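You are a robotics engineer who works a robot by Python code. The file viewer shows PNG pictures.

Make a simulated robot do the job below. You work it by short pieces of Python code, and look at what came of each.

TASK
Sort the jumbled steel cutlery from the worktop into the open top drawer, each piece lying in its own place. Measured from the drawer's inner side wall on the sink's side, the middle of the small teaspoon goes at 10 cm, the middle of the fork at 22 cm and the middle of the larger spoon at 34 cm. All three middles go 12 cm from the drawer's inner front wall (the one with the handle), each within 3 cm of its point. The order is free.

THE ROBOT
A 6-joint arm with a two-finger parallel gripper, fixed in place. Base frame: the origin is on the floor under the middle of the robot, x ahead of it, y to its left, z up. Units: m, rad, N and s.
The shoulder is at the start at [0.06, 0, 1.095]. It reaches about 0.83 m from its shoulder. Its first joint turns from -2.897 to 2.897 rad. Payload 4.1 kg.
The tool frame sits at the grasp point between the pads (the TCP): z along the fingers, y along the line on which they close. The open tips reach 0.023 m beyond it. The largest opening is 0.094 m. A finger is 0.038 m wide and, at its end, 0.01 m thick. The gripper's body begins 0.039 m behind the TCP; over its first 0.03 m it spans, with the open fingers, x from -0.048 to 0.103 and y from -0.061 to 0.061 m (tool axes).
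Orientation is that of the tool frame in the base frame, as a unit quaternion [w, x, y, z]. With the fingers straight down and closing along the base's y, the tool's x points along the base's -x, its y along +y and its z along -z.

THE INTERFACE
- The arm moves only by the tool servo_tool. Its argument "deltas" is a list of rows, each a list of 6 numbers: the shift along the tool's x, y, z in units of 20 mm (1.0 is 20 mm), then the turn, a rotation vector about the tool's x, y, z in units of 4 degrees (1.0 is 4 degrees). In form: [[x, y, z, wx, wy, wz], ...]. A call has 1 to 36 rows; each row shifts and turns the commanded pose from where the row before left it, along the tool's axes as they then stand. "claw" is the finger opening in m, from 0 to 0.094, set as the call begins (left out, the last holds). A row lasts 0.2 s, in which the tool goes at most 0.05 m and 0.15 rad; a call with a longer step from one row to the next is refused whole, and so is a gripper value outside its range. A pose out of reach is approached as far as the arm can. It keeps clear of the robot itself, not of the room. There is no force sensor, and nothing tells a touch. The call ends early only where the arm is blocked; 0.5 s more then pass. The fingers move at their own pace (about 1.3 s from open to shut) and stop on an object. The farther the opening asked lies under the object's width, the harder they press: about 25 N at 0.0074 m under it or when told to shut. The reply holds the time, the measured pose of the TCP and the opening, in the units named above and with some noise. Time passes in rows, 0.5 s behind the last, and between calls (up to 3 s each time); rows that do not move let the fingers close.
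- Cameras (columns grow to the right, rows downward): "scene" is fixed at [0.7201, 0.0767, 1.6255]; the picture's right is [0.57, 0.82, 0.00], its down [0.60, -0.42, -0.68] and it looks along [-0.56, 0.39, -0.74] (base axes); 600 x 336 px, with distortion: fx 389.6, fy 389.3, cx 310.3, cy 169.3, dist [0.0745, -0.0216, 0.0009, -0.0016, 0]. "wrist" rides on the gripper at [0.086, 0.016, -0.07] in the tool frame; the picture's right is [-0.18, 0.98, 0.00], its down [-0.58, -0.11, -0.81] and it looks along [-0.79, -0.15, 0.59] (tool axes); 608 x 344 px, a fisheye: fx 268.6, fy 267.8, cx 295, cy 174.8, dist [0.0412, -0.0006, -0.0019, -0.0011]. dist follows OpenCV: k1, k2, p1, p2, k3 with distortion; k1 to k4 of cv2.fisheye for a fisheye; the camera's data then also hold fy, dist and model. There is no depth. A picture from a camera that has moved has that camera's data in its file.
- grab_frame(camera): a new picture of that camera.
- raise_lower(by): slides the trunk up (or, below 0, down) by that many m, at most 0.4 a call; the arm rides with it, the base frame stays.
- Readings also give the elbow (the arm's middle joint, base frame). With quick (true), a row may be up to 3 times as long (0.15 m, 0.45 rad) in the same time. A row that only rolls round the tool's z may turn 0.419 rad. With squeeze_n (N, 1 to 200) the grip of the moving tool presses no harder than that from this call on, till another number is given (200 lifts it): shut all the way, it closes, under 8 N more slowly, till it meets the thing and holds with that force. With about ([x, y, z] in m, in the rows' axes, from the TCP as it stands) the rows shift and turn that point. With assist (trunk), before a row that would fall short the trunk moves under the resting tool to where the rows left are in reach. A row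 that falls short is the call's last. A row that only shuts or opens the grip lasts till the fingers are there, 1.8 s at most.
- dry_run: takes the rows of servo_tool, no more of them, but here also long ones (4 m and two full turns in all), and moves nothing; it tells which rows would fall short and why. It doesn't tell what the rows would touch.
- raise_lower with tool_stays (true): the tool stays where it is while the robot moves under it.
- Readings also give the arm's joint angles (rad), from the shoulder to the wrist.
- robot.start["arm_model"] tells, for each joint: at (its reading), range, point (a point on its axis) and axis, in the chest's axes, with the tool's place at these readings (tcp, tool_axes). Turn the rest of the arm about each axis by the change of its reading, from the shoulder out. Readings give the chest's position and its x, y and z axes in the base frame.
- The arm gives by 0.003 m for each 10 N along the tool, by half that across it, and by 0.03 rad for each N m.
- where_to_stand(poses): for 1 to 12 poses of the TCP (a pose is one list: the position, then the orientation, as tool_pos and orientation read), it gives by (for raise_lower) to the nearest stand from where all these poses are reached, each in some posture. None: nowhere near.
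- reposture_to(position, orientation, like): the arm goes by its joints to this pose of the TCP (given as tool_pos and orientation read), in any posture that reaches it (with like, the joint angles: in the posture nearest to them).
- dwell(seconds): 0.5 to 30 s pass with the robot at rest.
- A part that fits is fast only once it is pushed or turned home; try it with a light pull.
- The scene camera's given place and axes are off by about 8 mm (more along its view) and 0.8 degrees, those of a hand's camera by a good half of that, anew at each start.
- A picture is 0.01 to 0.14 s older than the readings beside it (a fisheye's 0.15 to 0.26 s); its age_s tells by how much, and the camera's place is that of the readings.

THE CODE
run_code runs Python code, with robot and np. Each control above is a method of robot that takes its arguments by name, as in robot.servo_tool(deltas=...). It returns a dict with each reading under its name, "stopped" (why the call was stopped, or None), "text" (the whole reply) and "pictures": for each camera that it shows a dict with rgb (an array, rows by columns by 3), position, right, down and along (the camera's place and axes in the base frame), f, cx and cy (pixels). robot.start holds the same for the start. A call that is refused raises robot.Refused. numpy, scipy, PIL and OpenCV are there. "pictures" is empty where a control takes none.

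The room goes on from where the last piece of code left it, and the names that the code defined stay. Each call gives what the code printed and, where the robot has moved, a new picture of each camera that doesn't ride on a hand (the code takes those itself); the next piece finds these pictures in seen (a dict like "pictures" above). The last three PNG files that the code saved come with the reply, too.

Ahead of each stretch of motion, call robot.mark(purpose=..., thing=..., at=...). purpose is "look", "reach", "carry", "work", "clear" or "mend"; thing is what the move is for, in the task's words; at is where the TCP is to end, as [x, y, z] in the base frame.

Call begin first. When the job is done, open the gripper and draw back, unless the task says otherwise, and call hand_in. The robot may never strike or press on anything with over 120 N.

Request:
begin()

```text
The code runs in /workdir/runs/start0.
t: 0.0
tool_pos: [-0.0068, 0.3637, 1.207]
orientation: [0.001, 0.0, 1.0, 0.0]
width: 0.094
joint angles: [-1.752, -0.014, 0.0, 1.761, 0.0, 1.395, 1.752]
elbow: [0.0552, 0.0324, 1.4078]
trunk travel left (down, up): [-0.525, 0.065]
chest position: [0.0005, 0.0, 1.0965]
chest axes: [[1.0, -0.0002, 0.0001], [0.0002, 1.0, -0.0001], [-0.0001, 0.0001, 1.0]]
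at 0 s; pictures: scene
```

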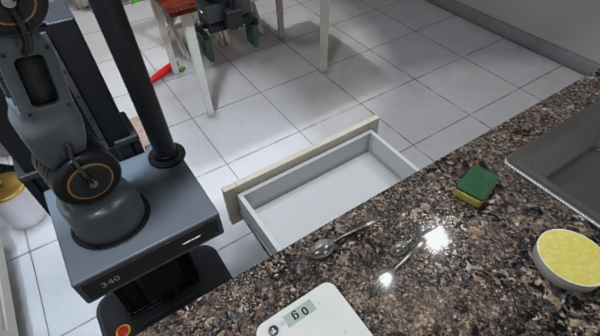

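```python
import cv2, json
from PIL import Image
print({k:v for k,v in robot.start.items() if k not in ('pictures','text')})
p=robot.start['pictures']['scene']
print({k:v for k,v in p.items() if k!='rgb'})
im=p['rgb']
Image.fromarray(im).resize((1800,1008),Image.LANCZOS).save('s0.png')
Image.fromarray(im[190:310,280:480]).resize((1600,960),Image.LANCZOS).save('s1.png')
w=robot.grab_frame(camera='wrist')
print(w.keys())
pw=w['pictures']['wrist']
print({k:v for k,v in pw.items() if k!='rgb'})
Image.fromarray(pw['rgb']).resize((1216,688),Image.LANCZOS).save('w0.png')
```

```text
{'stopped': None, 't': 0.0, 'tool_pos': [-0.0068, 0.3637, 1.207], 'orientation': [0.001, 0.0, 1.0, 0.0], 'width': 0.094, 'joint angles': [-1.752, -0.014, 0.0, 1.761, 0.0, 1.395, 1.752], 'elbow': [0.0552, 0.0324, 1.4078], 'trunk travel left (down, up)': [-0.525, 0.065], 'chest position': [0.0005, 0.0, 1.0965], 'chest axes': [[1.0, -0.0002, 0.0001], [0.0002, 1.0, -0.0001], [-0.0001, 0.0001, 1.0]], 'arm_model': {'at': [-1.75161, -0.01414, 0.0, 1.76156, 0.0, 1.39417, 1.75161], 'range': [[-2.86234, 2.86234], [-1.46608, 2.05949], [0.0, 0.0], [0.03491, 2.56563], [-2.86234, 2.86234], [-2.00713, 2.00713], [-3.00197, 3.00197]], 'point': [[0.0601, -0.0001, -0.1608], [0.0601, -0.0001, 0.0001], [0.0603, -0.0015, 0.0937], [0.0544, 0.0311, 0.3127], [0.0341, 0.1418, 0.3295], [-0.0064, 0.3636, 0.2893], [-0.0065, 0.3636, 0.2193]], 'axis': [[-0.0001, 0.0001, -1.0], [-0.9837, -0.1799, 0.0], [0.0, 0.0, 0.0], [-0.9837, -0.1799, 0.0], [-0.1771, 0.9684, -0.1755], [-0.9837, -0.1799, 0.0001], [-0.0001, 0.0002, -1.0]], 'slides': [False, False, False, False, False, False, False], 'tcp': [-0.0065, 0.3636, 0.1123], 'tool_axes': [[-1.0, 0.0, 0.0001], [0.0, 1.0, 0.0002], [-0.0001, 0.0002, -1.0]]}}
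{'position': array([0.7201, 0.0767, 1.6255]), 'right': array([0.5707, 0.8212, 0.    ]), 'down': array([ 0.6041, -0.4198, -0.6774]), 'along': array([-0.5562,  0.3866, -0.7356]), 'f': 389.6, 'cx': 310.3, 'cy': 169.3, 'fy': 389.3, 'dist': array([ 0.0745, -0.0216,  0.0009, -0.0016,  0.    ]), 'model': 'radial', 'age_s': 0.077}
dict_keys(['stopped', 'text', 'taken', 'pictures'])
{'position': array([-0.0935,  0.3788,  1.2767]), 'right': array([0.1834, 0.9831, 0.001 ]), 'down': array([ 0.5818, -0.1094,  0.8059]), 'along': array([ 0.7924, -0.1473, -0.592 ]), 'f': 268.6, 'cx': 295.0, 'cy': 174.8, 'fy': 267.8, 'dist': array([ 0.0412, -0.0006, -0.0019, -0.0011]), 'model': 'fisheye', 'age_s': 0.197}
at 0 s; pictures: s0.png, s1.png, w0.png
```

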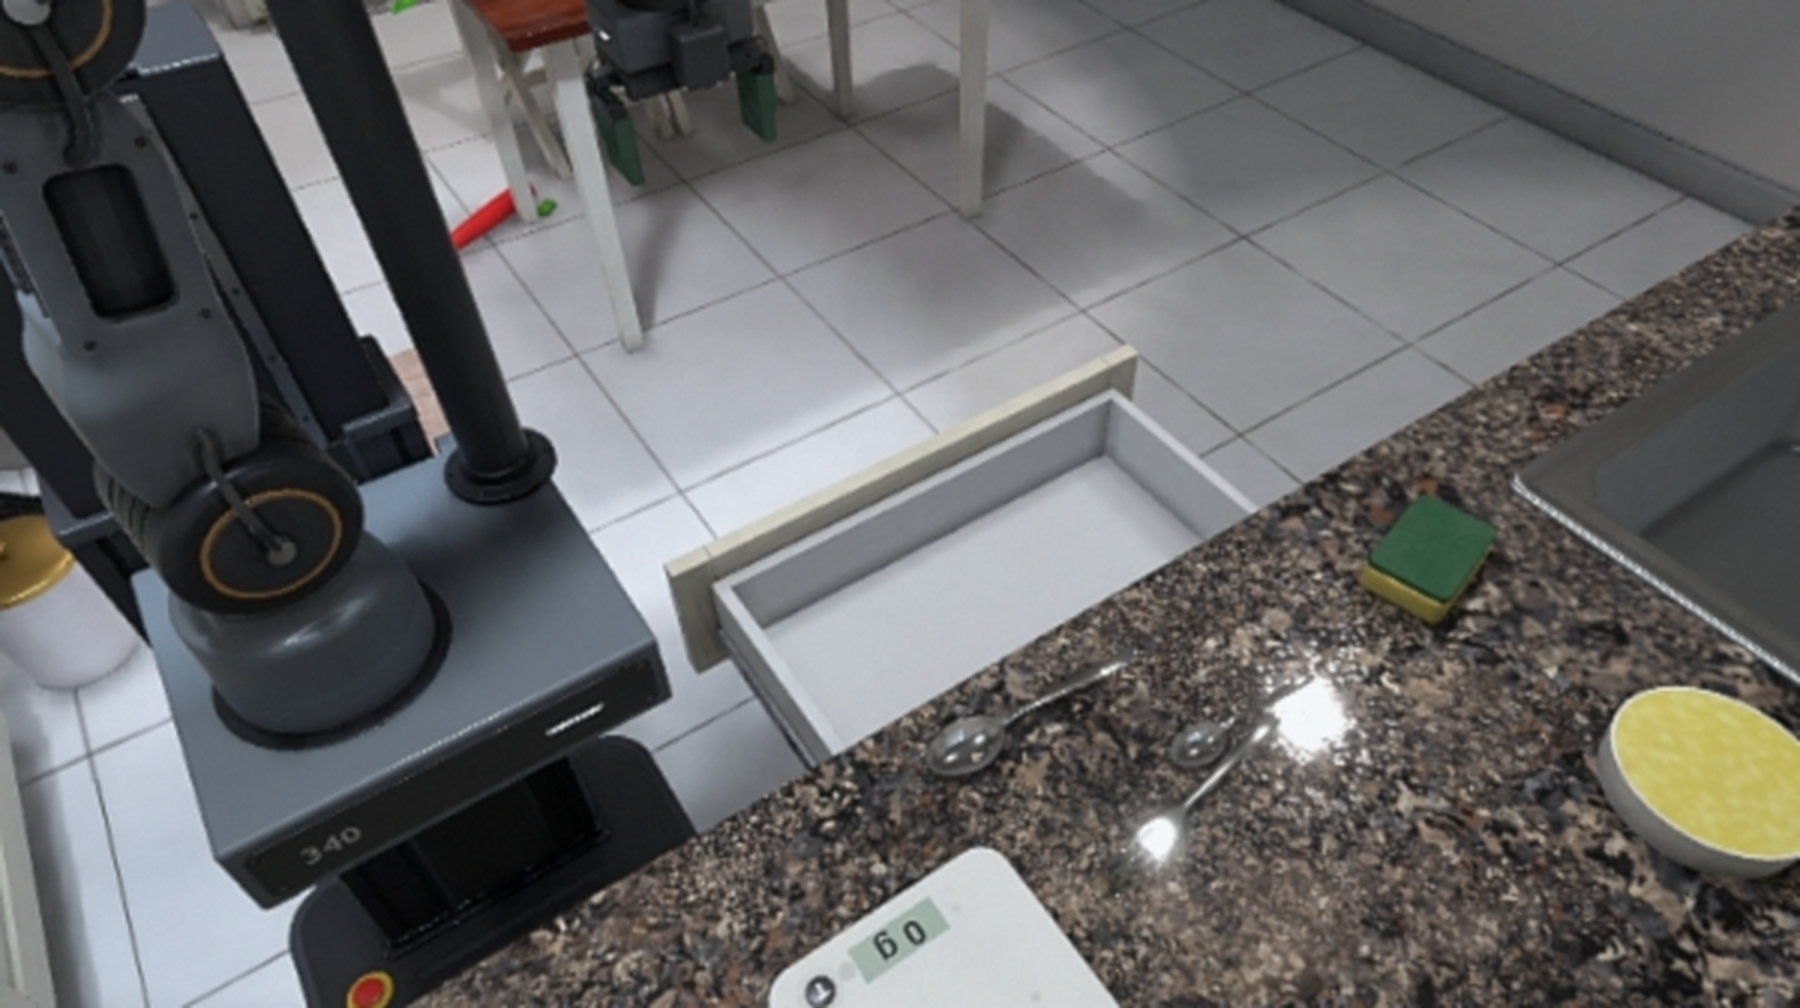

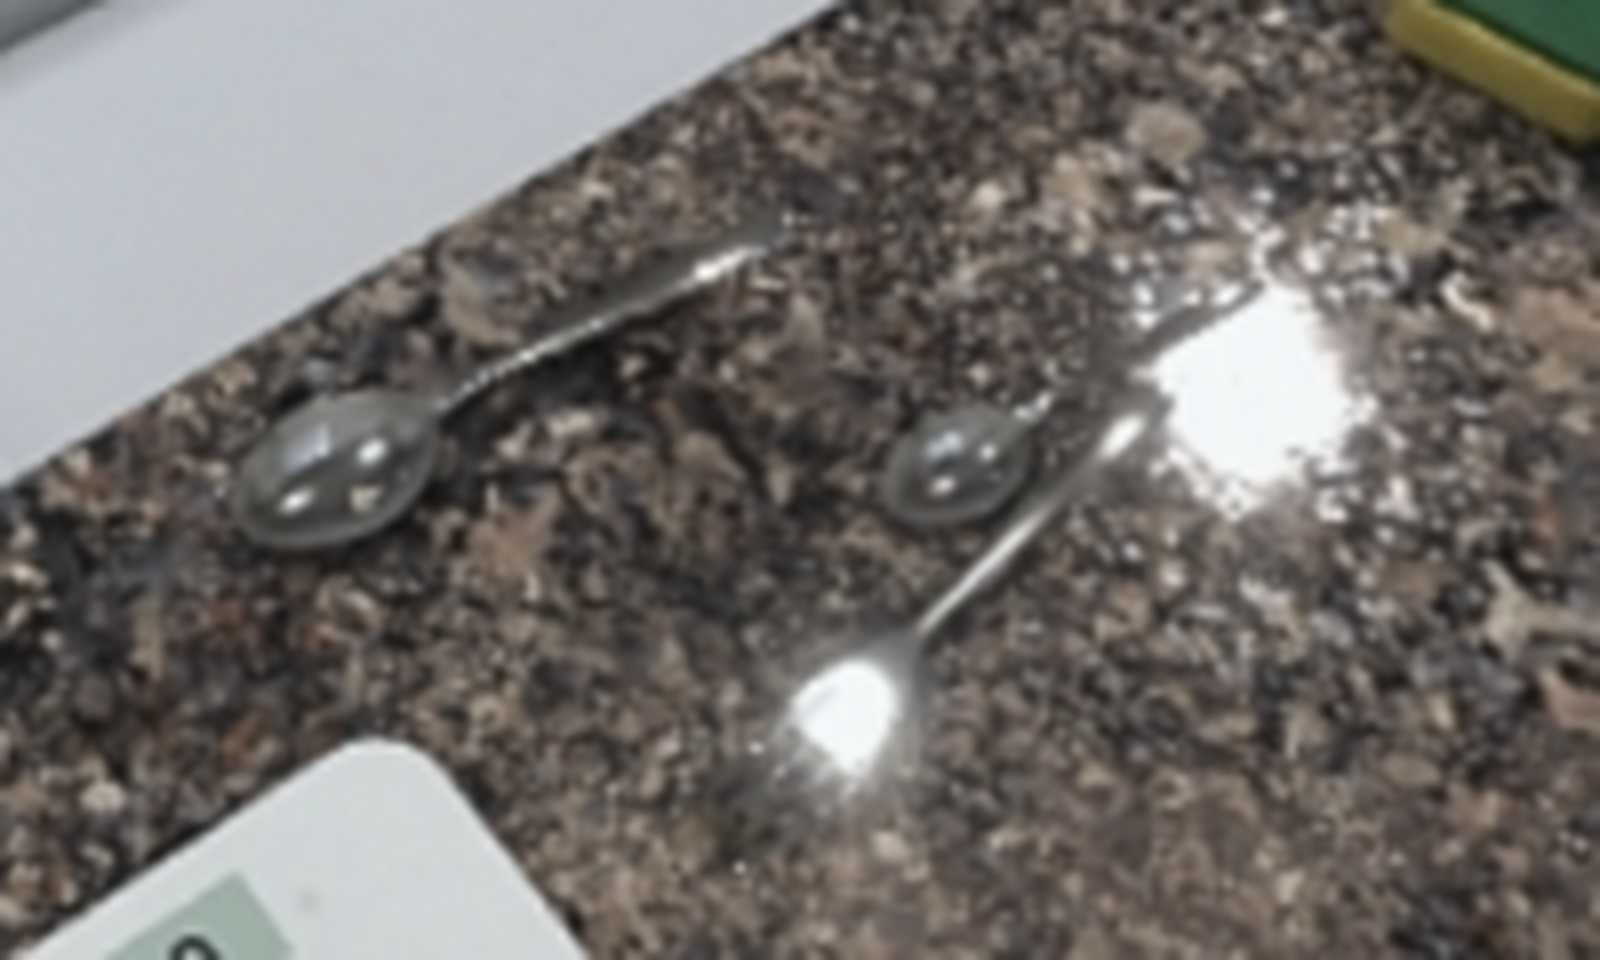

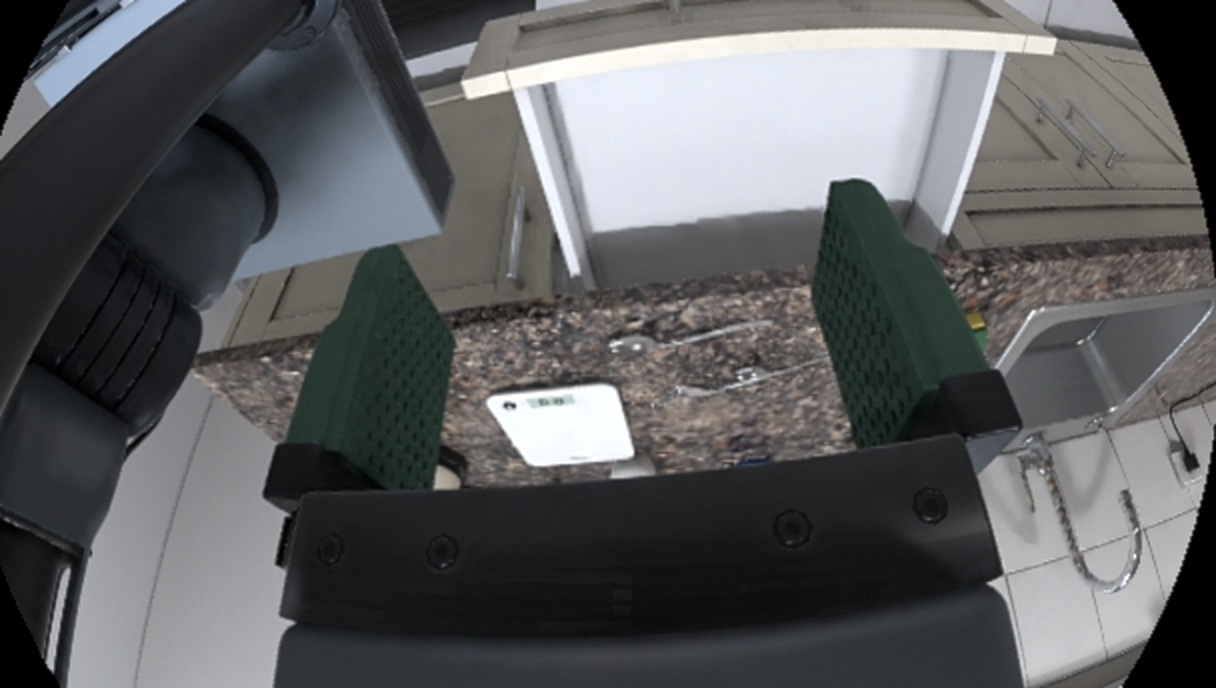

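```python
from scipy.spatial.transform import Rotation as Rot
def K_(p): return np.array([[p['f'],0,p['cx']],[0,p['fy'],p['cy']],[0,0,1.]])
def Rc(p):
    R=np.array([p['right'],p['down'],p['along']],float).T
    U,_,V=np.linalg.svd(R); return U@V
def ray(p,uv):
    uv=np.array(uv,float).reshape(-1,1,2)
    if p['model']=='fisheye':
        x=(uv[:,0,0]-p['cx'])/p['f']; y=(uv[:,0,1]-p['cy'])/p['fy']
        td=np.hypot(x,y); th=td.copy(); k=p['dist']
        for _ in range(20):
            th=td/(1+k[0]*th**2+k[1]*th**4+k[2]*th**6+k[3]*th**8)
        s=np.sin(th)/np.maximum(td,1e-9)
        d=np.c_[x*s,y*s,np.cos(th)]
    else:
        n=cv2.undistortPoints(uv,K_(p),np.array(p['dist'],float)).reshape(-1,2)
        d=np.c_[n,np.ones(len(n))]; d/=np.linalg.norm(d,axis=1)[:,None]
    return d@Rc(p).T
def proj(p,P):
    P=np.array(P,float).reshape(-1,3)
    c=(P-np.array(p['position']))@Rc(p)
    if p['model']=='fisheye':
        r=np.hypot(c[:,0],c[:,1]); th=np.arctan2(r,c[:,2]); k=p['dist']
        td=th*(1+k[0]*th**2+k[1]*th**4+k[2]*th**6+k[3]*th**8)
        s=td/np.maximum(r,1e-9)
        return np.c_[p['cx']+p['f']*c[:,0]*s,p['cy']+p['fy']*c[:,1]*s]
    x=c[:,0]/c[:,2]; y=c[:,1]/c[:,2]; r2=x*x+y*y; k1,k2,p1,p2,k3=p['dist']
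    g=1+k1*r2+k2*r2**2+k3*r2**3
    xd=x*g+2*p1*x*y+p2*(r2+2*x*x); yd=y*g+p1*(r2+2*y*y)+2*p2*x*y
    return np.c_[p['cx']+p['f']*xd,p['cy']+p['fy']*yd]
def onz(p,uv,z):
    d=ray(p,uv); o=np.array(p['position']); return o+d*((z-o[2])/d[:,2])[:,None]
def tri(obs):
    A=np.zeros((3,3)); b=np.zeros(3)
    for p,uv in obs:
        d=ray(p,uv)[0]; M=np.eye(3)-np.outer(d,d); A+=M; b+=M@np.array(p['position'])
    X=np.linalg.solve(A,b)
    return X,[np.round(proj(p,X)[0]-np.array(uv),1) for p,uv in obs]
def crop(p,x0,y0,x1,y1,s,name,grid=10,pts=None):
    im=p['rgb'][y0:y1,x0:x1]
    im=cv2.resize(im,None,fx=s,fy=s,interpolation=cv2.INTER_CUBIC).copy()
    for x in range((x0//grid+1)*grid,x1,grid):
        X=int((x-x0+.5)*s); cv2.line(im,(X,0),(X,8),(255,255,0),1); cv2.putText(im,str(x),(X-12,20),0,0.4,(255,255,0),1)
    for y in range((y0//grid+1)*grid,y1,grid):
        Y=int((y-y0+.5)*s); cv2.line(im,(0,Y),(8,Y),(255,255,0),1); cv2.putText(im,str(y),(10,Y+4),0,0.4,(255,255,0),1)
    if pts is not None:
        for u,v in pts: cv2.circle(im,(int((u-x0+.5)*s),int((v-y0+.5)*s)),3,(255,0,0),-1)
    Image.fromarray(im).save(name)
def avg(cam,n=6):
    fr=[robot.grab_frame(camera=cam)['pictures'][cam] for _ in range(n)]
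    q=dict(fr[-1]); q['rgb']=np.clip(np.mean([f['rgb'].astype(float) for f in fr],0)+.5,0,255).astype(np.uint8)
    for k in ('position','right','down','along'): q[k]=np.mean([f[k] for f in fr],0)
    return q
S0=avg('scene'); W0=avg('wrist')
print({k:v for k,v in W0.items() if k!='rgb'})
crop(S0,210,105,430,265,7,'a.png')
crop(W0,220,0,540,160,5,'b.png')
crop(W0,230,130,440,245,7,'c.png')
```

```text
{'position': array([-0.0935,  0.3788,  1.2767]), 'right': array([0.1834, 0.9831, 0.001 ]), 'down': array([ 0.5818, -0.1094,  0.8059]), 'along': array([ 0.7924, -0.1473, -0.592 ]), 'f': 268.6, 'cx': 295.0, 'cy': 174.8, 'fy': 267.8, 'dist': array([ 0.0412, -0.0006, -0.0019, -0.0011]), 'model': 'fisheye', 'age_s': 0.197}
at 0 s; pictures: a.png, b.png, c.png
```

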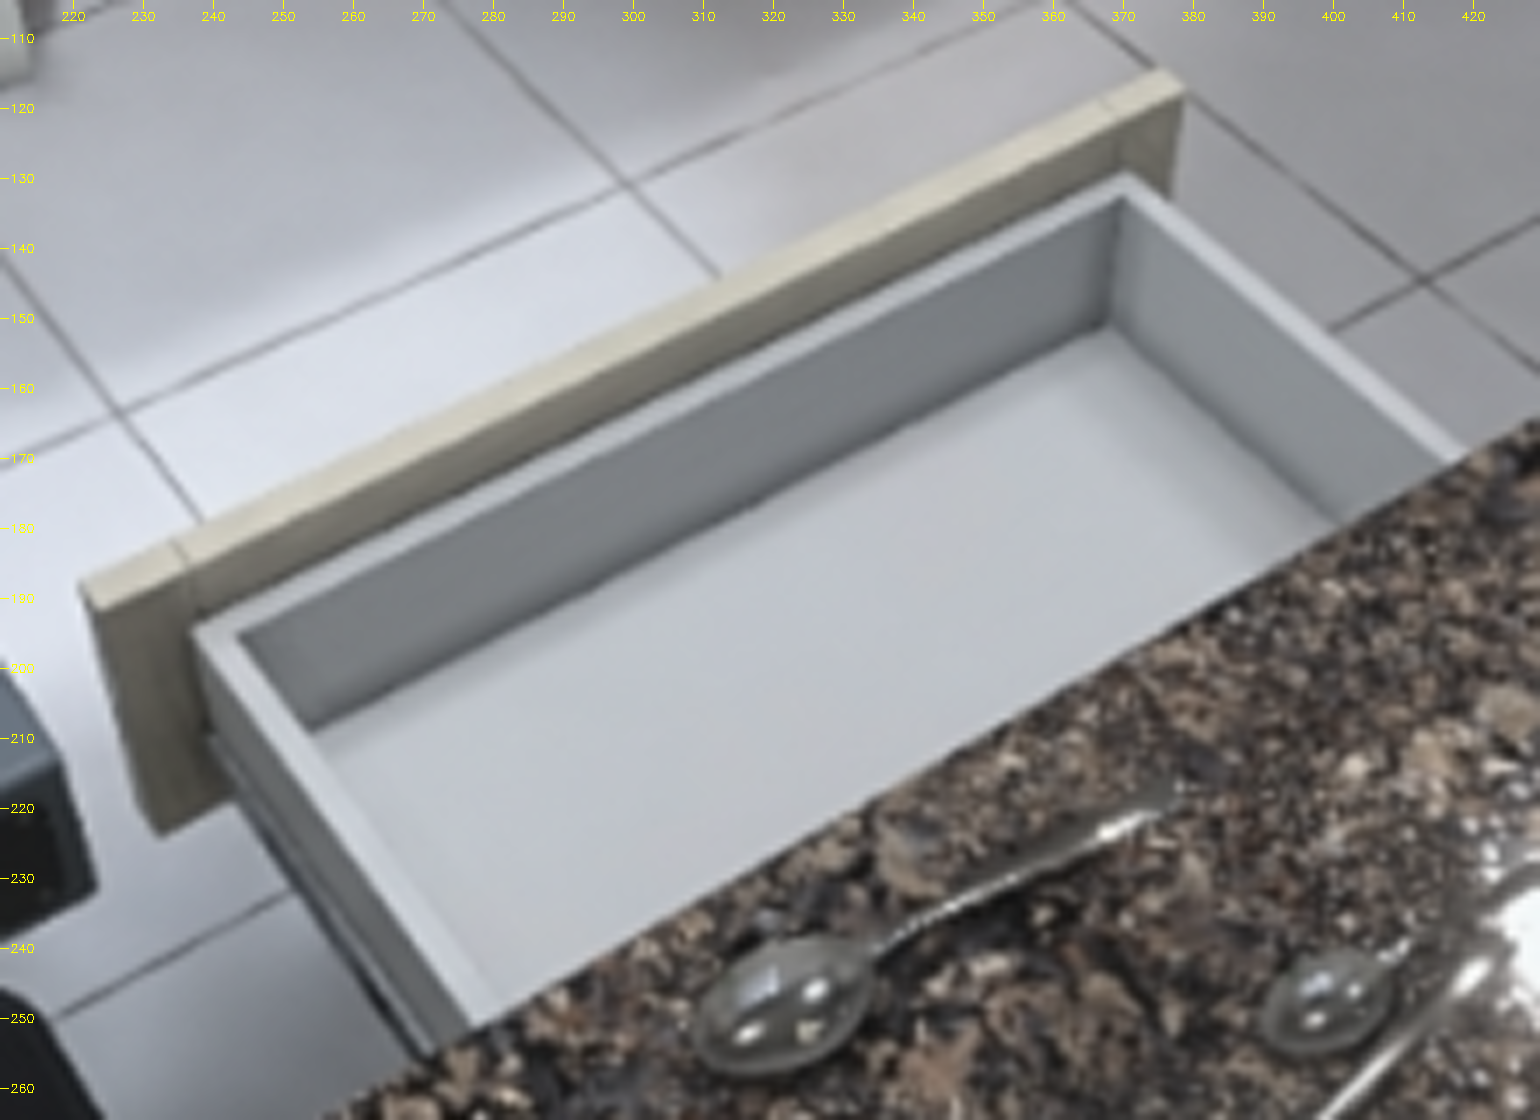

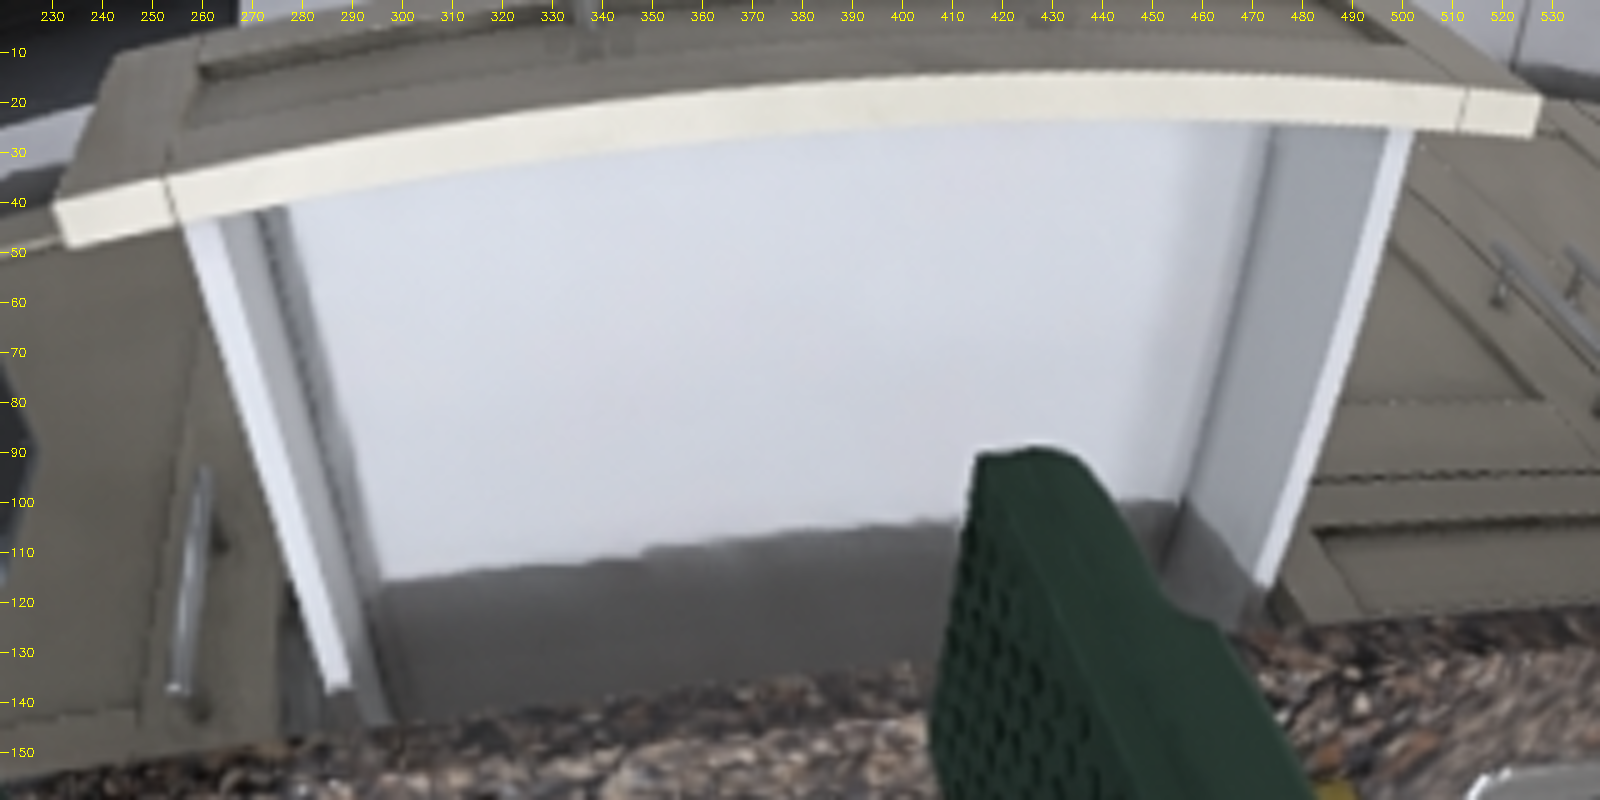

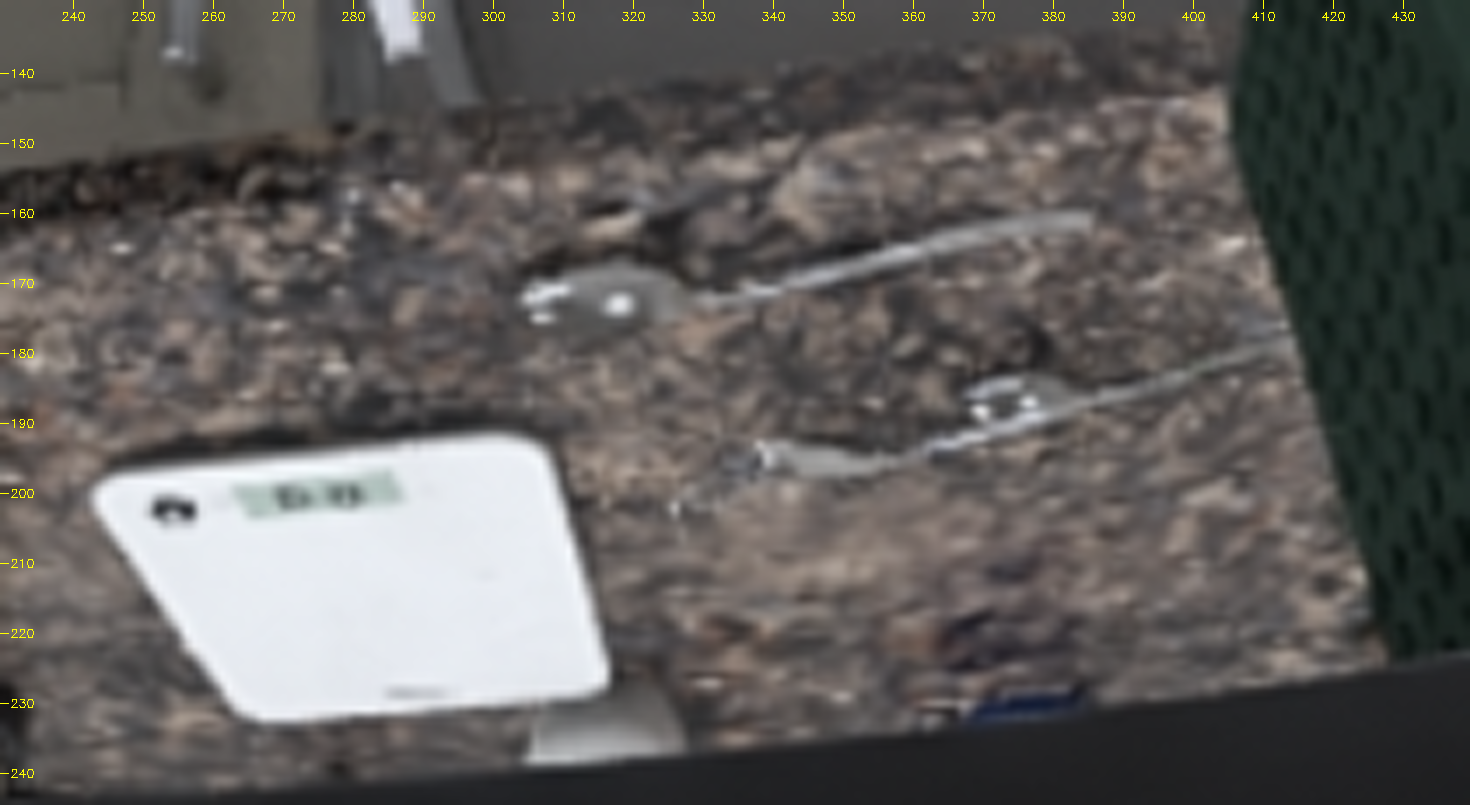

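```python
pairs={'frontLo':((220.8,187.8),(230,40)),'frontLi':((223.5,191.8),(233,49.3)),'frontRo':((375.7,114.3),(528,18.3)),'frontRi':((379,118),(526.5,26.7)),
'seamLo':((233.8,181.5),(252.3,35)),'seamLi':((236.6,185.4),(255,44.3)),
'spoon tip':((309,254),(304,173)),'spoon end':((378,218.5),(385.5,160.5)),'spoon neck':((334,241),(328,172.5)),
'tea tip':((390,251),(367.5,187)),'scale btn':((273,330),(254.3,202.3)),'sink corner':((505,161.5),(515,155))}
for k,(a,b) in pairs.items():
    X,r=tri([(S0,a),(W0,b)]); print(k,X.round(4),r)
```

```text
frontLo [0.0719 0.248  0.8725] [array([-2.1,  0.1]), array([3.1, 0.3])]
frontLi [0.0888 0.2475 0.8738] [array([-2. ,  0.1]), array([3. , 0.3])]
frontRo [0.0706 0.7711 0.8639] [array([ 0.1, -0.1]), array([-0.2, -0.1])]
frontRi [0.0877 0.771  0.8633] [array([ 0.5, -0.6]), array([-1.2, -0.4])]
seamLo [0.0721 0.2846 0.8722] [array([-1.8,  0.2]), array([2.8, 0.3])]
seamLi [0.0887 0.2843 0.8731] [array([-1.7,  0.2]), array([2.6, 0.3])]
spoon tip [0.3792 0.3109 0.9212] [array([ 0.2, -0.1]), array([-0.2, -0. ])]
spoon end [0.3859 0.4952 0.906 ] [array([ 0.4, -0.3]), array([-0.5, -0.2])]
spoon neck [0.385  0.3667 0.9243] [array([-1.2,  0.6]), array([1.3, 0.3])]
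tea tip [0.467  0.4541 0.9189] [array([ 0.6, -0.4]), array([-0.6, -0.2])]
scale btn [0.4692 0.17   0.9301] [array([-1.1,  0.3]), array([0.7, 0.1])]
sink corner [0.4325 0.8766 0.9003] [array([-0.5,  0.7]), array([0.6, 0.4])]
at 0 s; pictures: none, as the robot has not moved
```

```python
for z in (0.82,0.83,0.84,0.85):
    print(z,onz(S0,[(243.3,195.3),(370,132.3),(237,194),(370.5,128.8),(417.5,170.3),(276.5,251.5)],z).round(3).tolist())
    print('  W',onz(W0,[(263,43),(290,137),(497.5,25.5),(471,115)],z).round(3).tolist())
for z in (0.74,0.75,0.76,0.77):
    print(z,onz(S0,[(254.3,209.3),(368,150.5),(401,179.5)],z).round(3).tolist())
    print('  W',onz(W0,[(271,42),(294,122),(474,26),(456,102)],z).round(3).tolist())
print('edge',onz(S0,[(258,264),(276.5,251.5),(417.5,170.3),(599,70),(135,335)],0.91).round(3).tolist())
def ortho(p,z,x0,x1,y0,y1,res=0.0005,name=None):
    # rows: x increasing downward; cols: y increasing to the right
    xs=np.arange(x0,x1,res); ys=np.arange(y0,y1,res)
    X,Y=np.meshgrid(xs,ys,indexing='ij')
    uv=proj(p,np.c_[X.ravel(),Y.ravel(),np.full(X.size,z)]).astype(np.float32)
    im=cv2.remap(p['rgb'],uv[:,0].reshape(X.shape),uv[:,1].reshape(X.shape),cv2.INTER_CUBIC)
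    if name:
        o=im.copy()
        for y in np.arange(np.ceil(y0/0.02)*0.02,y1,0.02):
            c=int(round((y-y0)/res)); cv2.line(o,(c,0),(c,10),(255,255,0),1); cv2.putText(o,'%.2f'%y,(c-14,22),0,0.4,(255,255,0),1)
        for x in np.arange(np.ceil(x0/0.02)*0.02,x1,0.02):
            c=int(round((x-x0)/res)); cv2.line(o,(0,c),(10,c),(255,255,0),1); cv2.putText(o,'%.2f'%x,(12,c+4),0,0.4,(255,255,0),1)
        Image.fromarray(o).save(name)
    return im
_=ortho(S0,0.91,0.30,0.62,0.2,0.75,0.0004,'a.png')
_=ortho(W0,0.91,0.30,0.62,0.2,0.75,0.0004,'b.png')
crop(S0,170,0,290,80,10,'c.png')
```

```text
0.82 [[0.087, 0.302, 0.82], [0.089, 0.739, 0.82], [0.073, 0.29, 0.82], [0.077, 0.751, 0.82], [0.285, 0.744, 0.82], [0.281, 0.285, 0.82]]
  W [[0.112, 0.282, 0.82], [0.363, 0.282, 0.82], [0.11, 0.739, 0.82], [0.352, 0.74, 0.82]]
0.83 [[0.095, 0.299, 0.83], [0.097, 0.731, 0.83], [0.081, 0.287, 0.83], [0.085, 0.743, 0.83], [0.29, 0.735, 0.83], [0.287, 0.283, 0.83]]
  W [[0.107, 0.284, 0.83], [0.353, 0.284, 0.83], [0.106, 0.731, 0.83], [0.342, 0.732, 0.83]]
0.84 [[0.102, 0.296, 0.84], [0.104, 0.723, 0.84], [0.089, 0.285, 0.84], [0.093, 0.734, 0.84], [0.296, 0.727, 0.84], [0.292, 0.28, 0.84]]
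  W [[0.103, 0.287, 0.84], [0.343, 0.286, 0.84], [0.101, 0.723, 0.84], [0.332, 0.724, 0.84]]
0.85 [[0.11, 0.293, 0.85], [0.112, 0.714, 0.85], [0.097, 0.282, 0.85], [0.101, 0.726, 0.85], [0.301, 0.719, 0.85], [0.297, 0.278, 0.85]]
  W [[0.098, 0.289, 0.85], [0.333, 0.288, 0.85], [0.097, 0.715, 0.85], [0.322, 0.716, 0.85]]
0.74 [[0.086, 0.325, 0.74], [0.089, 0.742, 0.74], [0.24, 0.742, 0.74]]
  W [[0.149, 0.283, 0.74], [0.388, 0.287, 0.74], [0.15, 0.736, 0.74], [0.376, 0.738, 0.74]]
0.75 [[0.094, 0.322, 0.75], [0.096, 0.735, 0.75], [0.246, 0.735, 0.75]]
  W [[0.144, 0.284, 0.75], [0.379, 0.288, 0.75], [0.146, 0.73, 0.75], [0.367, 0.731, 0.75]]
0.76 [[0.101, 0.32, 0.76], [0.103, 0.727, 0.76], [0.251, 0.727, 0.76]]
  W [[0.14, 0.286, 0.76], [0.37, 0.29, 0.76], [0.141, 0.723, 0.76], [0.358, 0.724, 0.76]]
0.77 [[0.108, 0.317, 0.77], [0.11, 0.72, 0.77], [0.257, 0.72, 0.77]]
  W [[0.135, 0.288, 0.77], [0.361, 0.292, 0.77], [0.137, 0.716, 0.77], [0.35, 0.718, 0.77]]
edge [[0.333, 0.217, 0.91], [0.33, 0.262, 0.91], [0.334, 0.669, 0.91], [0.347, 1.437, 0.91], [0.329, -0.027, 0.91]]
at 0 s; pictures: a.png, b.png, c.png
```

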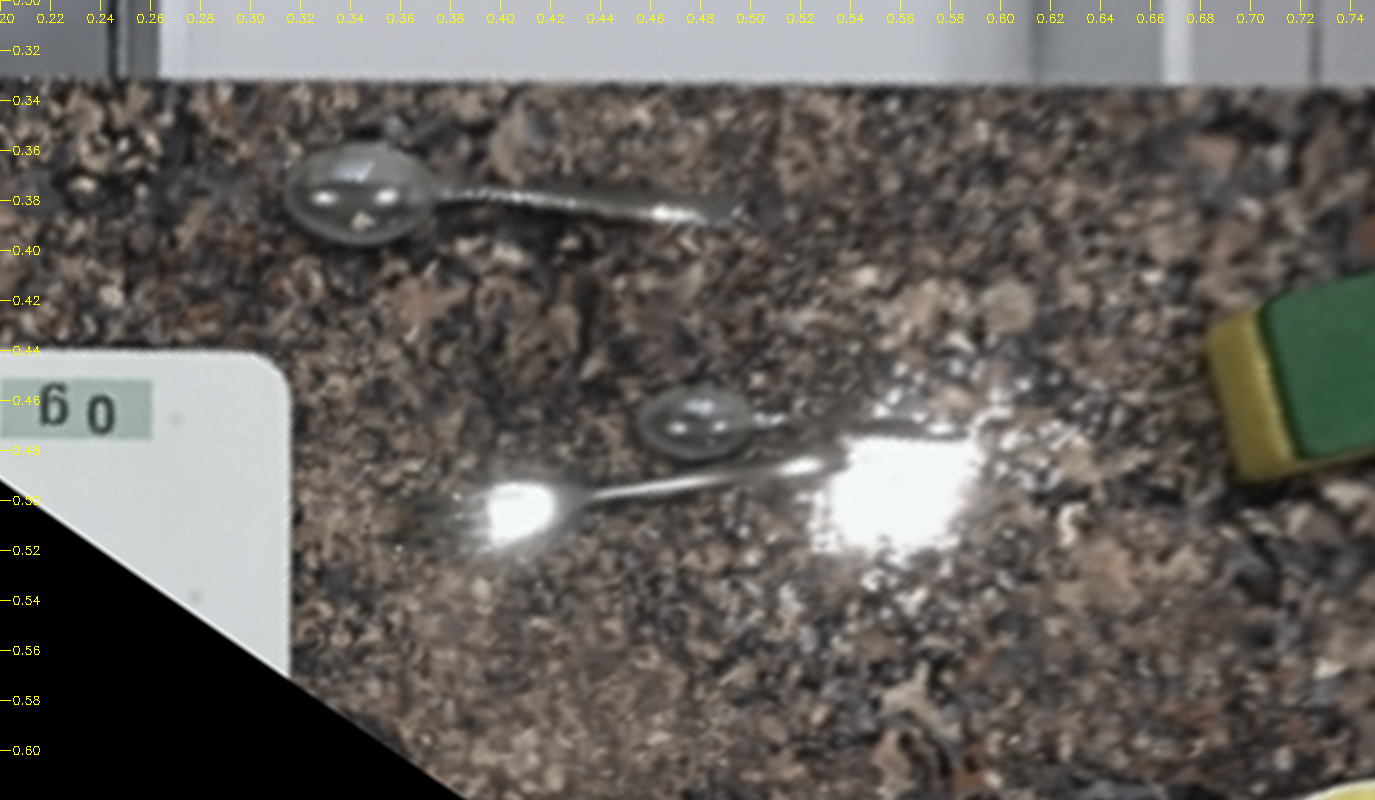

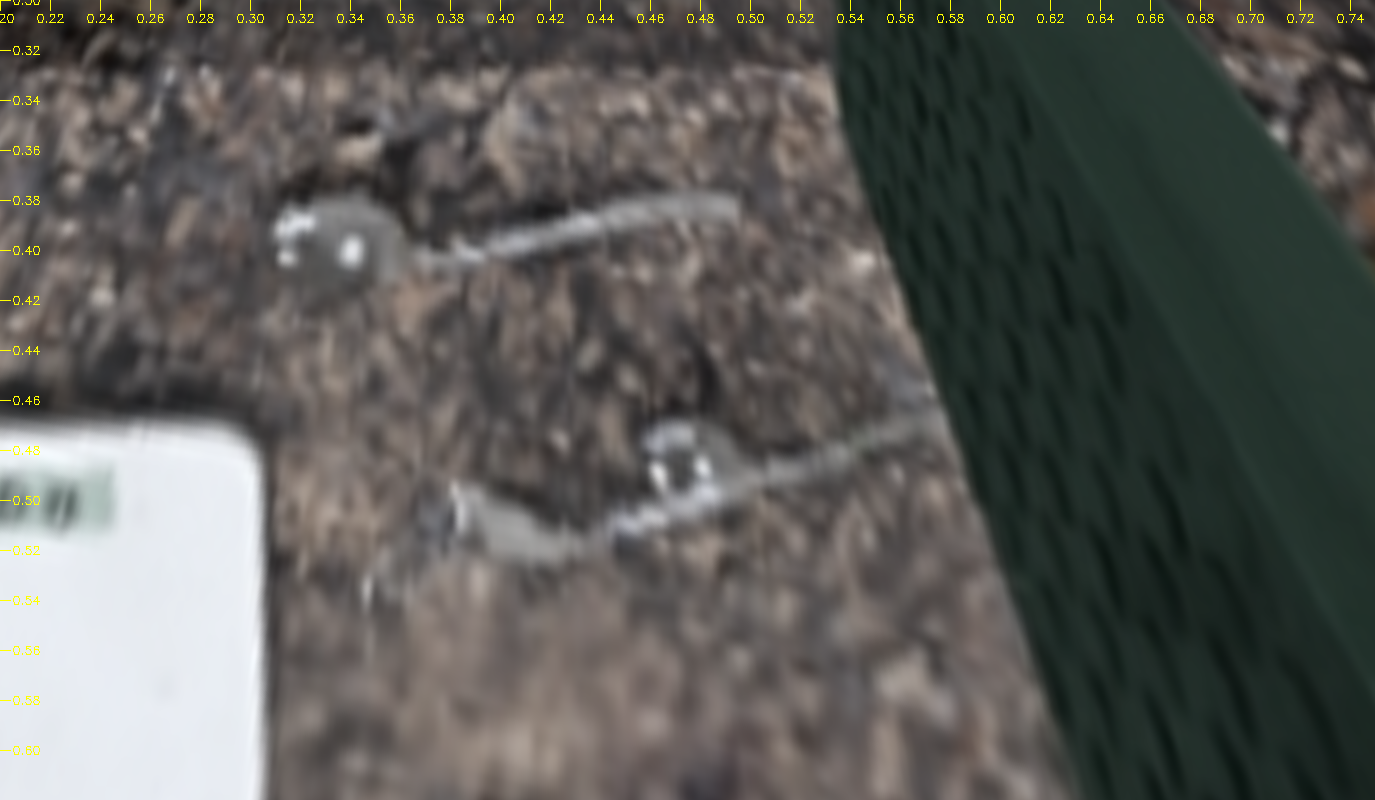

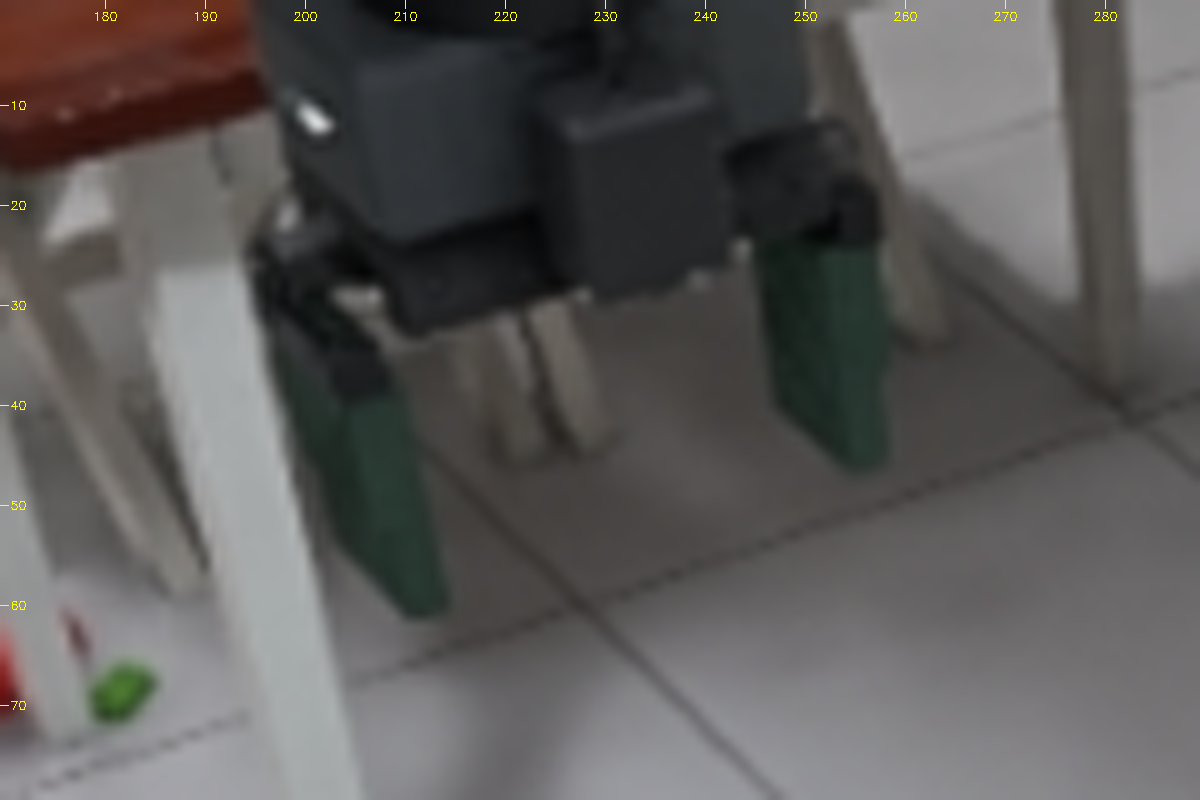

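```python
from scipy.interpolate import PchipInterpolator
R0=Rot.from_matrix(np.diag([-1.,1,-1]))
def Ryaw(deg): return Rot.from_euler('z',deg,degrees=True)*R0
def q2R(q): return Rot.from_quat([q[1],q[2],q[3],q[0]])
def R2q(R): x,y,z,w=R.as_quat(); return [w,x,y,z]
cmd={'p':np.array(robot.start['tool_pos']),'yaw':0.0}
def plan(wps,v=0.04,w=7.5,ramp=3,endramp=None):
    # wps: list of (x,y,z,yaw); smooth path through them, eased at both ends
    P=np.array([list(cmd['p'])+[cmd['yaw']]]+[list(a) for a in wps],float)
    def cost(d): return np.maximum(np.linalg.norm(d[:,:3],axis=1)/v,np.abs(d[:,3])/w)
    s=np.r_[0,np.cumsum(cost(np.diff(P,axis=0)))]
    f=PchipInterpolator(s,P,axis=0)
    D=f(np.linspace(0,s[-1],600)); L=np.r_[0,np.cumsum(cost(np.diff(D,axis=0)))]
    er=ramp if endramp is None else endramp
    n=1
    while True:
        k=np.arange(n); sp=np.minimum(1,np.minimum((k+1)/(ramp+.5),(n-k)/(er+.5)))
        if sp.sum()>=L[-1]: break
        n+=1
    u=np.r_[0,np.cumsum(sp)]/sp.sum()*L[-1]
    Q=np.array([np.interp(u,L,D[:,i]) for i in range(4)]).T
    rows=[]
    for a,b in zip(Q[:-1],Q[1:]):
        Ra,Rb=Ryaw(a[3]),Ryaw(b[3])
        rows.append(list(Ra.inv().apply(b[:3]-a[:3])/0.02)+list(np.degrees((Ra.inv()*Rb).as_rotvec())/4))
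    return [[float(x) for x in r] for r in rows],Q
last=None
def show(r):
    R=q2R(r['orientation']); e=(R*R0.inv()).as_euler('xyz',degrees=True)
    print('t',r['t'],'pos',r['tool_pos'],'rpy',e.round(2),'w',r['width'],'stopped',r['stopped'],'q',r['joint angles'],'chest',r['chest position'],'| cmd',cmd['p'].round(4),round(cmd['yaw'],2))
def go(wps,claw=None,pre=0,kw={},**a):
    global last
    rows,Q=plan(wps,**a)
    rows=[[0.]*6]*pre+rows
    args=dict(deltas=rows,**kw)
    if claw is not None: args['claw']=claw
    r=robot.servo_tool(**args)
    cmd['p']=Q[-1,:3].copy(); cmd['yaw']=float(Q[-1,3]); last=r; show(r); return r
def vcam(p,yaw):
    R=Ryaw(yaw); Rs=q2R(robot.start['orientation']); q=dict(W0)
    q['position']=np.array(p)+R.apply(Rs.inv().apply(W0['position']-np.array(robot.start['tool_pos'])))
    for k in ('right','down','along'): q[k]=R.apply(Rs.inv().apply(W0[k]))
    return q
T=[(0.378,0.312,.915),(0.387,0.495,.91),(0.51,0.35,.915),(0.482,0.54,.91),(0.47,0.455,.915),(0.467,0.59,.91)]
for p,y in [((0.22,0.395,1.1),-30),((0.27,0.40,1.07),-45),((0.3,0.40,1.05),-55),((0.38,0.404,0.99),-93)]:
    print(p,y,proj(vcam(p,y),T).round(0).tolist())
rows,Q=plan([(0.27,0.40,1.08,-45),(0.38,0.404,0.99,-93),(0.38,0.404,0.93,-93)])
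print(len(rows)); print(robot.dry_run(deltas=rows)['text'])
print(robot.where_to_stand(poses=[[0.38,0.404,0.93]+R2q(Ryaw(-93)),[0.222,0.384,0.785]+R2q(Ryaw(0)),[0.222,0.624,0.785]+R2q(Ryaw(0)),[0.5,0.445,0.93]+R2q(Ryaw(-82)),[0.467,0.53,0.93]+R2q(Ryaw(-90)),[0.467,0.53,1.02]+R2q(Ryaw(-90)),[0.222,0.624,1.0]+R2q(Ryaw(0))])['text'])
```

```text
(0.22, 0.395, 1.1) -30 [[325.0, 138.0], [450.0, 74.0], [390.0, 172.0], [494.0, 108.0], [442.0, 130.0], [522.0, 86.0]]
(0.27, 0.4, 1.07) -45 [[329.0, 133.0], [458.0, 24.0], [419.0, 158.0], [526.0, 57.0], [469.0, 97.0], [554.0, 23.0]]
(0.3, 0.4, 1.05) -55 [[328.0, 132.0], [450.0, -15.0], [436.0, 147.0], [541.0, 14.0], [481.0, 70.0], [564.0, -32.0]]
(0.38, 0.404, 0.99) -93 [[319.0, 162.0], [266.0, -88.0], [477.0, 108.0], [446.0, -182.0], [444.0, -32.0], [390.0, -250.0]]
19
every row is in reach
by: None
at 0 s; pictures: scene
```

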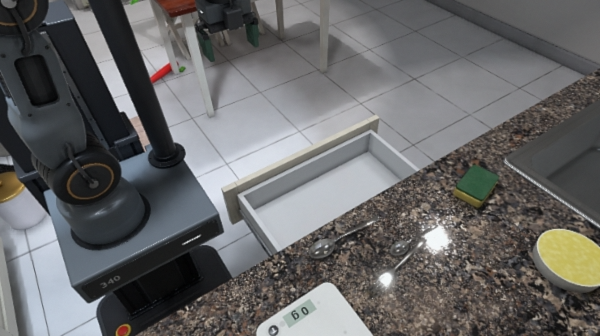

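```python
poses={'spoon':([0.38,0.404,0.93],-93),'d spoon':([0.222,0.384,0.785],0),'d fork':([0.222,0.504,0.785],0),'d tea':([0.222,0.624,0.785],0),'fork':([0.5,0.445,0.93],-82),'tea':([0.467,0.53,0.93],-90),'tea up':([0.467,0.53,1.0],-90),'over d tea':([0.222,0.624,0.98],0)}
for k,(p,y) in poses.items():
    print(k,np.hypot(p[0]-.06,p[1]).round(3),robot.where_to_stand(poses=[p+R2q(Ryaw(y))])['text'])
AM=robot.start['arm_model']
def fk(q,chest=np.array([0.0005,0,1.0965])):
    T=np.eye(4); pts=[]
    for i in range(7):
        a=np.array(AM['axis'][i]); p=np.array(AM['point'][i])
        pts.append(T[:3,:3]@p+T[:3,3]+chest)
        if np.linalg.norm(a)<.5: continue
        R=Rot.from_rotvec(a/np.linalg.norm(a)*(q[i]-AM['at'][i])).as_matrix()
        M=np.eye(4); M[:3,:3]=R; M[:3,3]=p-R@p; T=T@M
    return T[:3,:3]@np.array(AM['tcp'])+T[:3,3]+chest, Rot.from_matrix(T[:3,:3]@np.array(AM['tool_axes']).T), np.array(pts)
from scipy.optimize import least_squares
def ik(p,R,q0=None,chest=np.array([0.0005,0,1.0965])):
    idx=[0,1,3,4,5,6]; q0=np.array(AM['at'] if q0 is None else q0,float); rg=np.array(AM['range'])[idx]
    def full(x): q=np.zeros(7); q[idx]=x; return q
    def f(x):
        pp,RR,_=fk(full(x),chest); return np.r_[pp-p,0.2*(RR*R.inv()).as_rotvec()]
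    s=least_squares(f,np.clip(q0[idx],rg[:,0]+1e-3,rg[:,1]-1e-3),bounds=(rg[:,0],rg[:,1])); return full(s.x),np.linalg.norm(s.fun)
P=np.array(AM['point']); print(np.linalg.norm(P[3]-P[1]),np.linalg.norm(P[5]-P[3]),np.linalg.norm(np.array(AM['tcp'])-P[5]))
for k,(p,y) in poses.items():
    q,e=ik(np.array(p),Ryaw(y)); print(k,q.round(2),round(e,4))
```

```text
spoon 0.515 by: 0.0
d spoon 0.417 by: 0.0
d fork 0.529 by: -0.1
d tea 0.645 by: None
fork 0.626 by: None
tea 0.668 by: None
tea up 0.668 by: None
over d tea 0.645 by: None
0.31420485355894806 0.33882215098780066 0.17700002824858532
spoon [-0.9   0.74  0.    1.55 -0.    0.85  2.52] 0.0
d spoon [-1.17  0.89  0.    1.9  -0.    0.36  1.17] 0.0
d fork [-1.26  1.1   0.    1.38 -0.    0.66  1.26] 0.0
d tea [-1.32  1.66  0.    0.22 -0.    1.24  1.32] 0.0042
fork [-0.79  1.14  0.    0.81 -0.    1.2   2.22] 0.0
tea [-0.92  1.44  0.    0.22 -0.    1.44  2.49] 0.0112
tea up [-0.92  1.33  0.    0.22 -0.    1.54  2.49] 0.0148
over d tea [-1.32  1.23  0.    0.48 -0.    1.43  1.32] 0.0
at 0 s; pictures: scene
```

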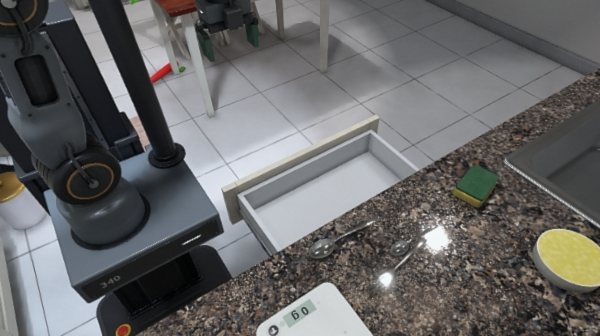

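```python
def Rof(yaw,a=0,b=0): return Ryaw(yaw)*Rot.from_rotvec(np.radians([a,b,0]))
cmd={'s':np.array(list(robot.start['tool_pos'])+[0.,0,0])}
def plan(wps,v=0.04,w=7.5,ramp=3,endramp=None,start=None):
    s0=cmd['s'] if start is None else np.array(start,float)
    P=np.array([list(s0)]+[list(a)+[0]*(6-len(a)) for a in wps],float)
    def cost(d): return np.maximum(np.linalg.norm(d[:,:3],axis=1)/v,np.linalg.norm(d[:,3:],axis=1)/w)
    s=np.r_[0,np.cumsum(cost(np.diff(P,axis=0)))]
    f=PchipInterpolator(s,P,axis=0)
    D=f(np.linspace(0,s[-1],600)); L=np.r_[0,np.cumsum(cost(np.diff(D,axis=0)))]
    er=ramp if endramp is None else endramp
    n=1
    while True:
        k=np.arange(n); sp=np.minimum(1,np.minimum((k+1)/(ramp+.5),(n-k)/(er+.5)))
        if sp.sum()>=L[-1]: break
        n+=1
    u=np.r_[0,np.cumsum(sp)]/sp.sum()*L[-1]
    Q=np.array([np.interp(u,L,D[:,i]) for i in range(6)]).T
    return torows(Q),Q
def torows(Q):
    rows=[]
    for a,b in zip(Q[:-1],Q[1:]):
        Ra,Rb=Rof(*a[3:]),Rof(*b[3:])
        rows.append([float(x) for x in list(Ra.inv().apply(b[:3]-a[:3])/0.02)+list(np.degrees((Ra.inv()*Rb).as_rotvec())/4)])
    return rows
def show(r):
    R=q2R(r['orientation']); s=cmd['s']
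    print('t',r['t'],'pos',r['tool_pos'],'w',r['width'],'stopped',r['stopped'],'q',r['joint angles'],'chest',r['chest position'])
    print('  cmd',s.round(4),'err mm',((np.array(r['tool_pos'])-s[:3])*1000).round(1),'err deg',np.degrees((R*Rof(*s[3:]).inv()).as_rotvec()).round(2))
def go(wps,claw=None,pre=0,kw={},**a):
    global last
    rows,Q=plan(wps,**a)
    rows=[[0.]*6]*pre+rows
    args=dict(deltas=rows,**kw)
    if claw is not None: args['claw']=claw
    r=robot.servo_tool(**args)
    cmd['s']=Q[-1].copy(); last=r; show(r); return r
def dry(wps):
    Q=np.array([list(cmd['s'])]+[list(a)+[0]*(6-len(a)) for a in wps],float)
    return robot.dry_run(deltas=torows(Q))['text']
for a in (10,-10): print(a,Rof(-90,a,0).apply([0,0,1]).round(2), Rof(-90,0,a).apply([0,0,1]).round(2))
print('fork',dry([(0.38,0.4,1.0,-80),(0.5,0.445,1.0,-82),(0.5,0.445,0.93,-82)]))
print('dfork',dry([(0.222,0.504,1.0,0),(0.222,0.504,0.785,0)]))
for a in (0,6,9,12,15):
    print('tea',a,dry([(0.38,0.4,1.0,-90,a),(0.467,0.52,0.99,-90,a),(0.467,0.52,0.93,-90,a)]))
    print('dtea',a,dry([(0.222,0.504,1.0,0,a),(0.222,0.624,0.96,0,a),(0.222,0.624,0.785,0,a)]))
```

```text
10 [-0.17 -0.   -0.98] [-0.    0.17 -0.98]
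-10 [ 0.17  0.   -0.98] [ 0.   -0.17 -0.98]
fork every row is in reach
dfork every row is in reach
tea 0 would fall short: row 2, 3 (row 2: the arm is stretched; short by 0.01 m and 0.0 rad; no clear posture reaches the last pose from here; it does with the tool turned by [0.524, 0.0, 0.0] rad about the base axes; with assist the robot looks for a place from which the rows are in reach)
dtea 0 would fall short: row 3 (row 3: the arm is stretched; short by 0.011 m and 0.0 rad; the last pose is in reach with the trunk moved by -0.05 m; with assist the robot looks for a place from which the rows are in reach)
tea 6 would fall short: row 2, 3 (row 2: the arm is stretched; short by 0.021 m and 0.0 rad; no clear posture reaches the last pose from here; it does with the tool turned by [0.524, 0.0, -0.052] rad about the base axes; with assist the robot looks for a place from which the rows are in reach)
dtea 6 would fall short: row 2, 3 (row 2: the arm is stretched; short by 0.012 m and 0.0 rad; no clear posture reaches the last pose from here; it does with the tool turned by [0.524, 0.0, 0.0] rad about the base axes; with assist the robot looks for a place from which the rows are in reach)
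tea 9 would fall short: row 2, 3 (row 2: the arm is stretched; short by 0.027 m and 0.0 rad; no clear posture reaches the last pose from here; it does with the tool turned by [0.367, -0.367, -0.052] rad about the base axes; with assist the robot looks for a place from which the rows are in reach)
dtea 9 would fall short: row 2, 3 (row 2: the arm is stretched; short by 0.022 m and 0.0 rad; no clear posture reaches the last pose from here; it does with the tool turned by [0.524, 0.0, 0.0] rad about the base axes; with assist the robot looks for a place from which the rows are in reach)
tea 12 would fall short: row 2, 3 (row 2: the arm is stretched; short by 0.033 m and 0.0 rad; no clear posture reaches the last pose from here; it does with the tool turned by [0.367, -0.367, -0.07] rad about the base axes; with assist the robot looks for a place from which the rows are in reach)
dtea 12 would fall short: row 2, 3 (row 2: the arm is stretched; short by 0.031 m and 0.0 rad; no clear posture reaches the last pose from here; with assist the robot looks for a place from which the rows are in reach)
tea 15 would fall short: row 2, 3 (row 2: the arm is stretched; short by 0.038 m and 0.0 rad; no clear posture reaches the last pose from here; it does with the tool turned by [0.349, -0.367, -0.087] rad about the base axes; with assist the robot looks for a place from which the rows are in reach)
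dtea 15 would fall short: row 2, 3 (row 2: the arm is stretched; short by 0.041 m and 0.0 rad; no clear posture reaches the last pose from here; with assist the robot looks for a place from which the rows are in reach)
at 0 s; pictures: scene
```

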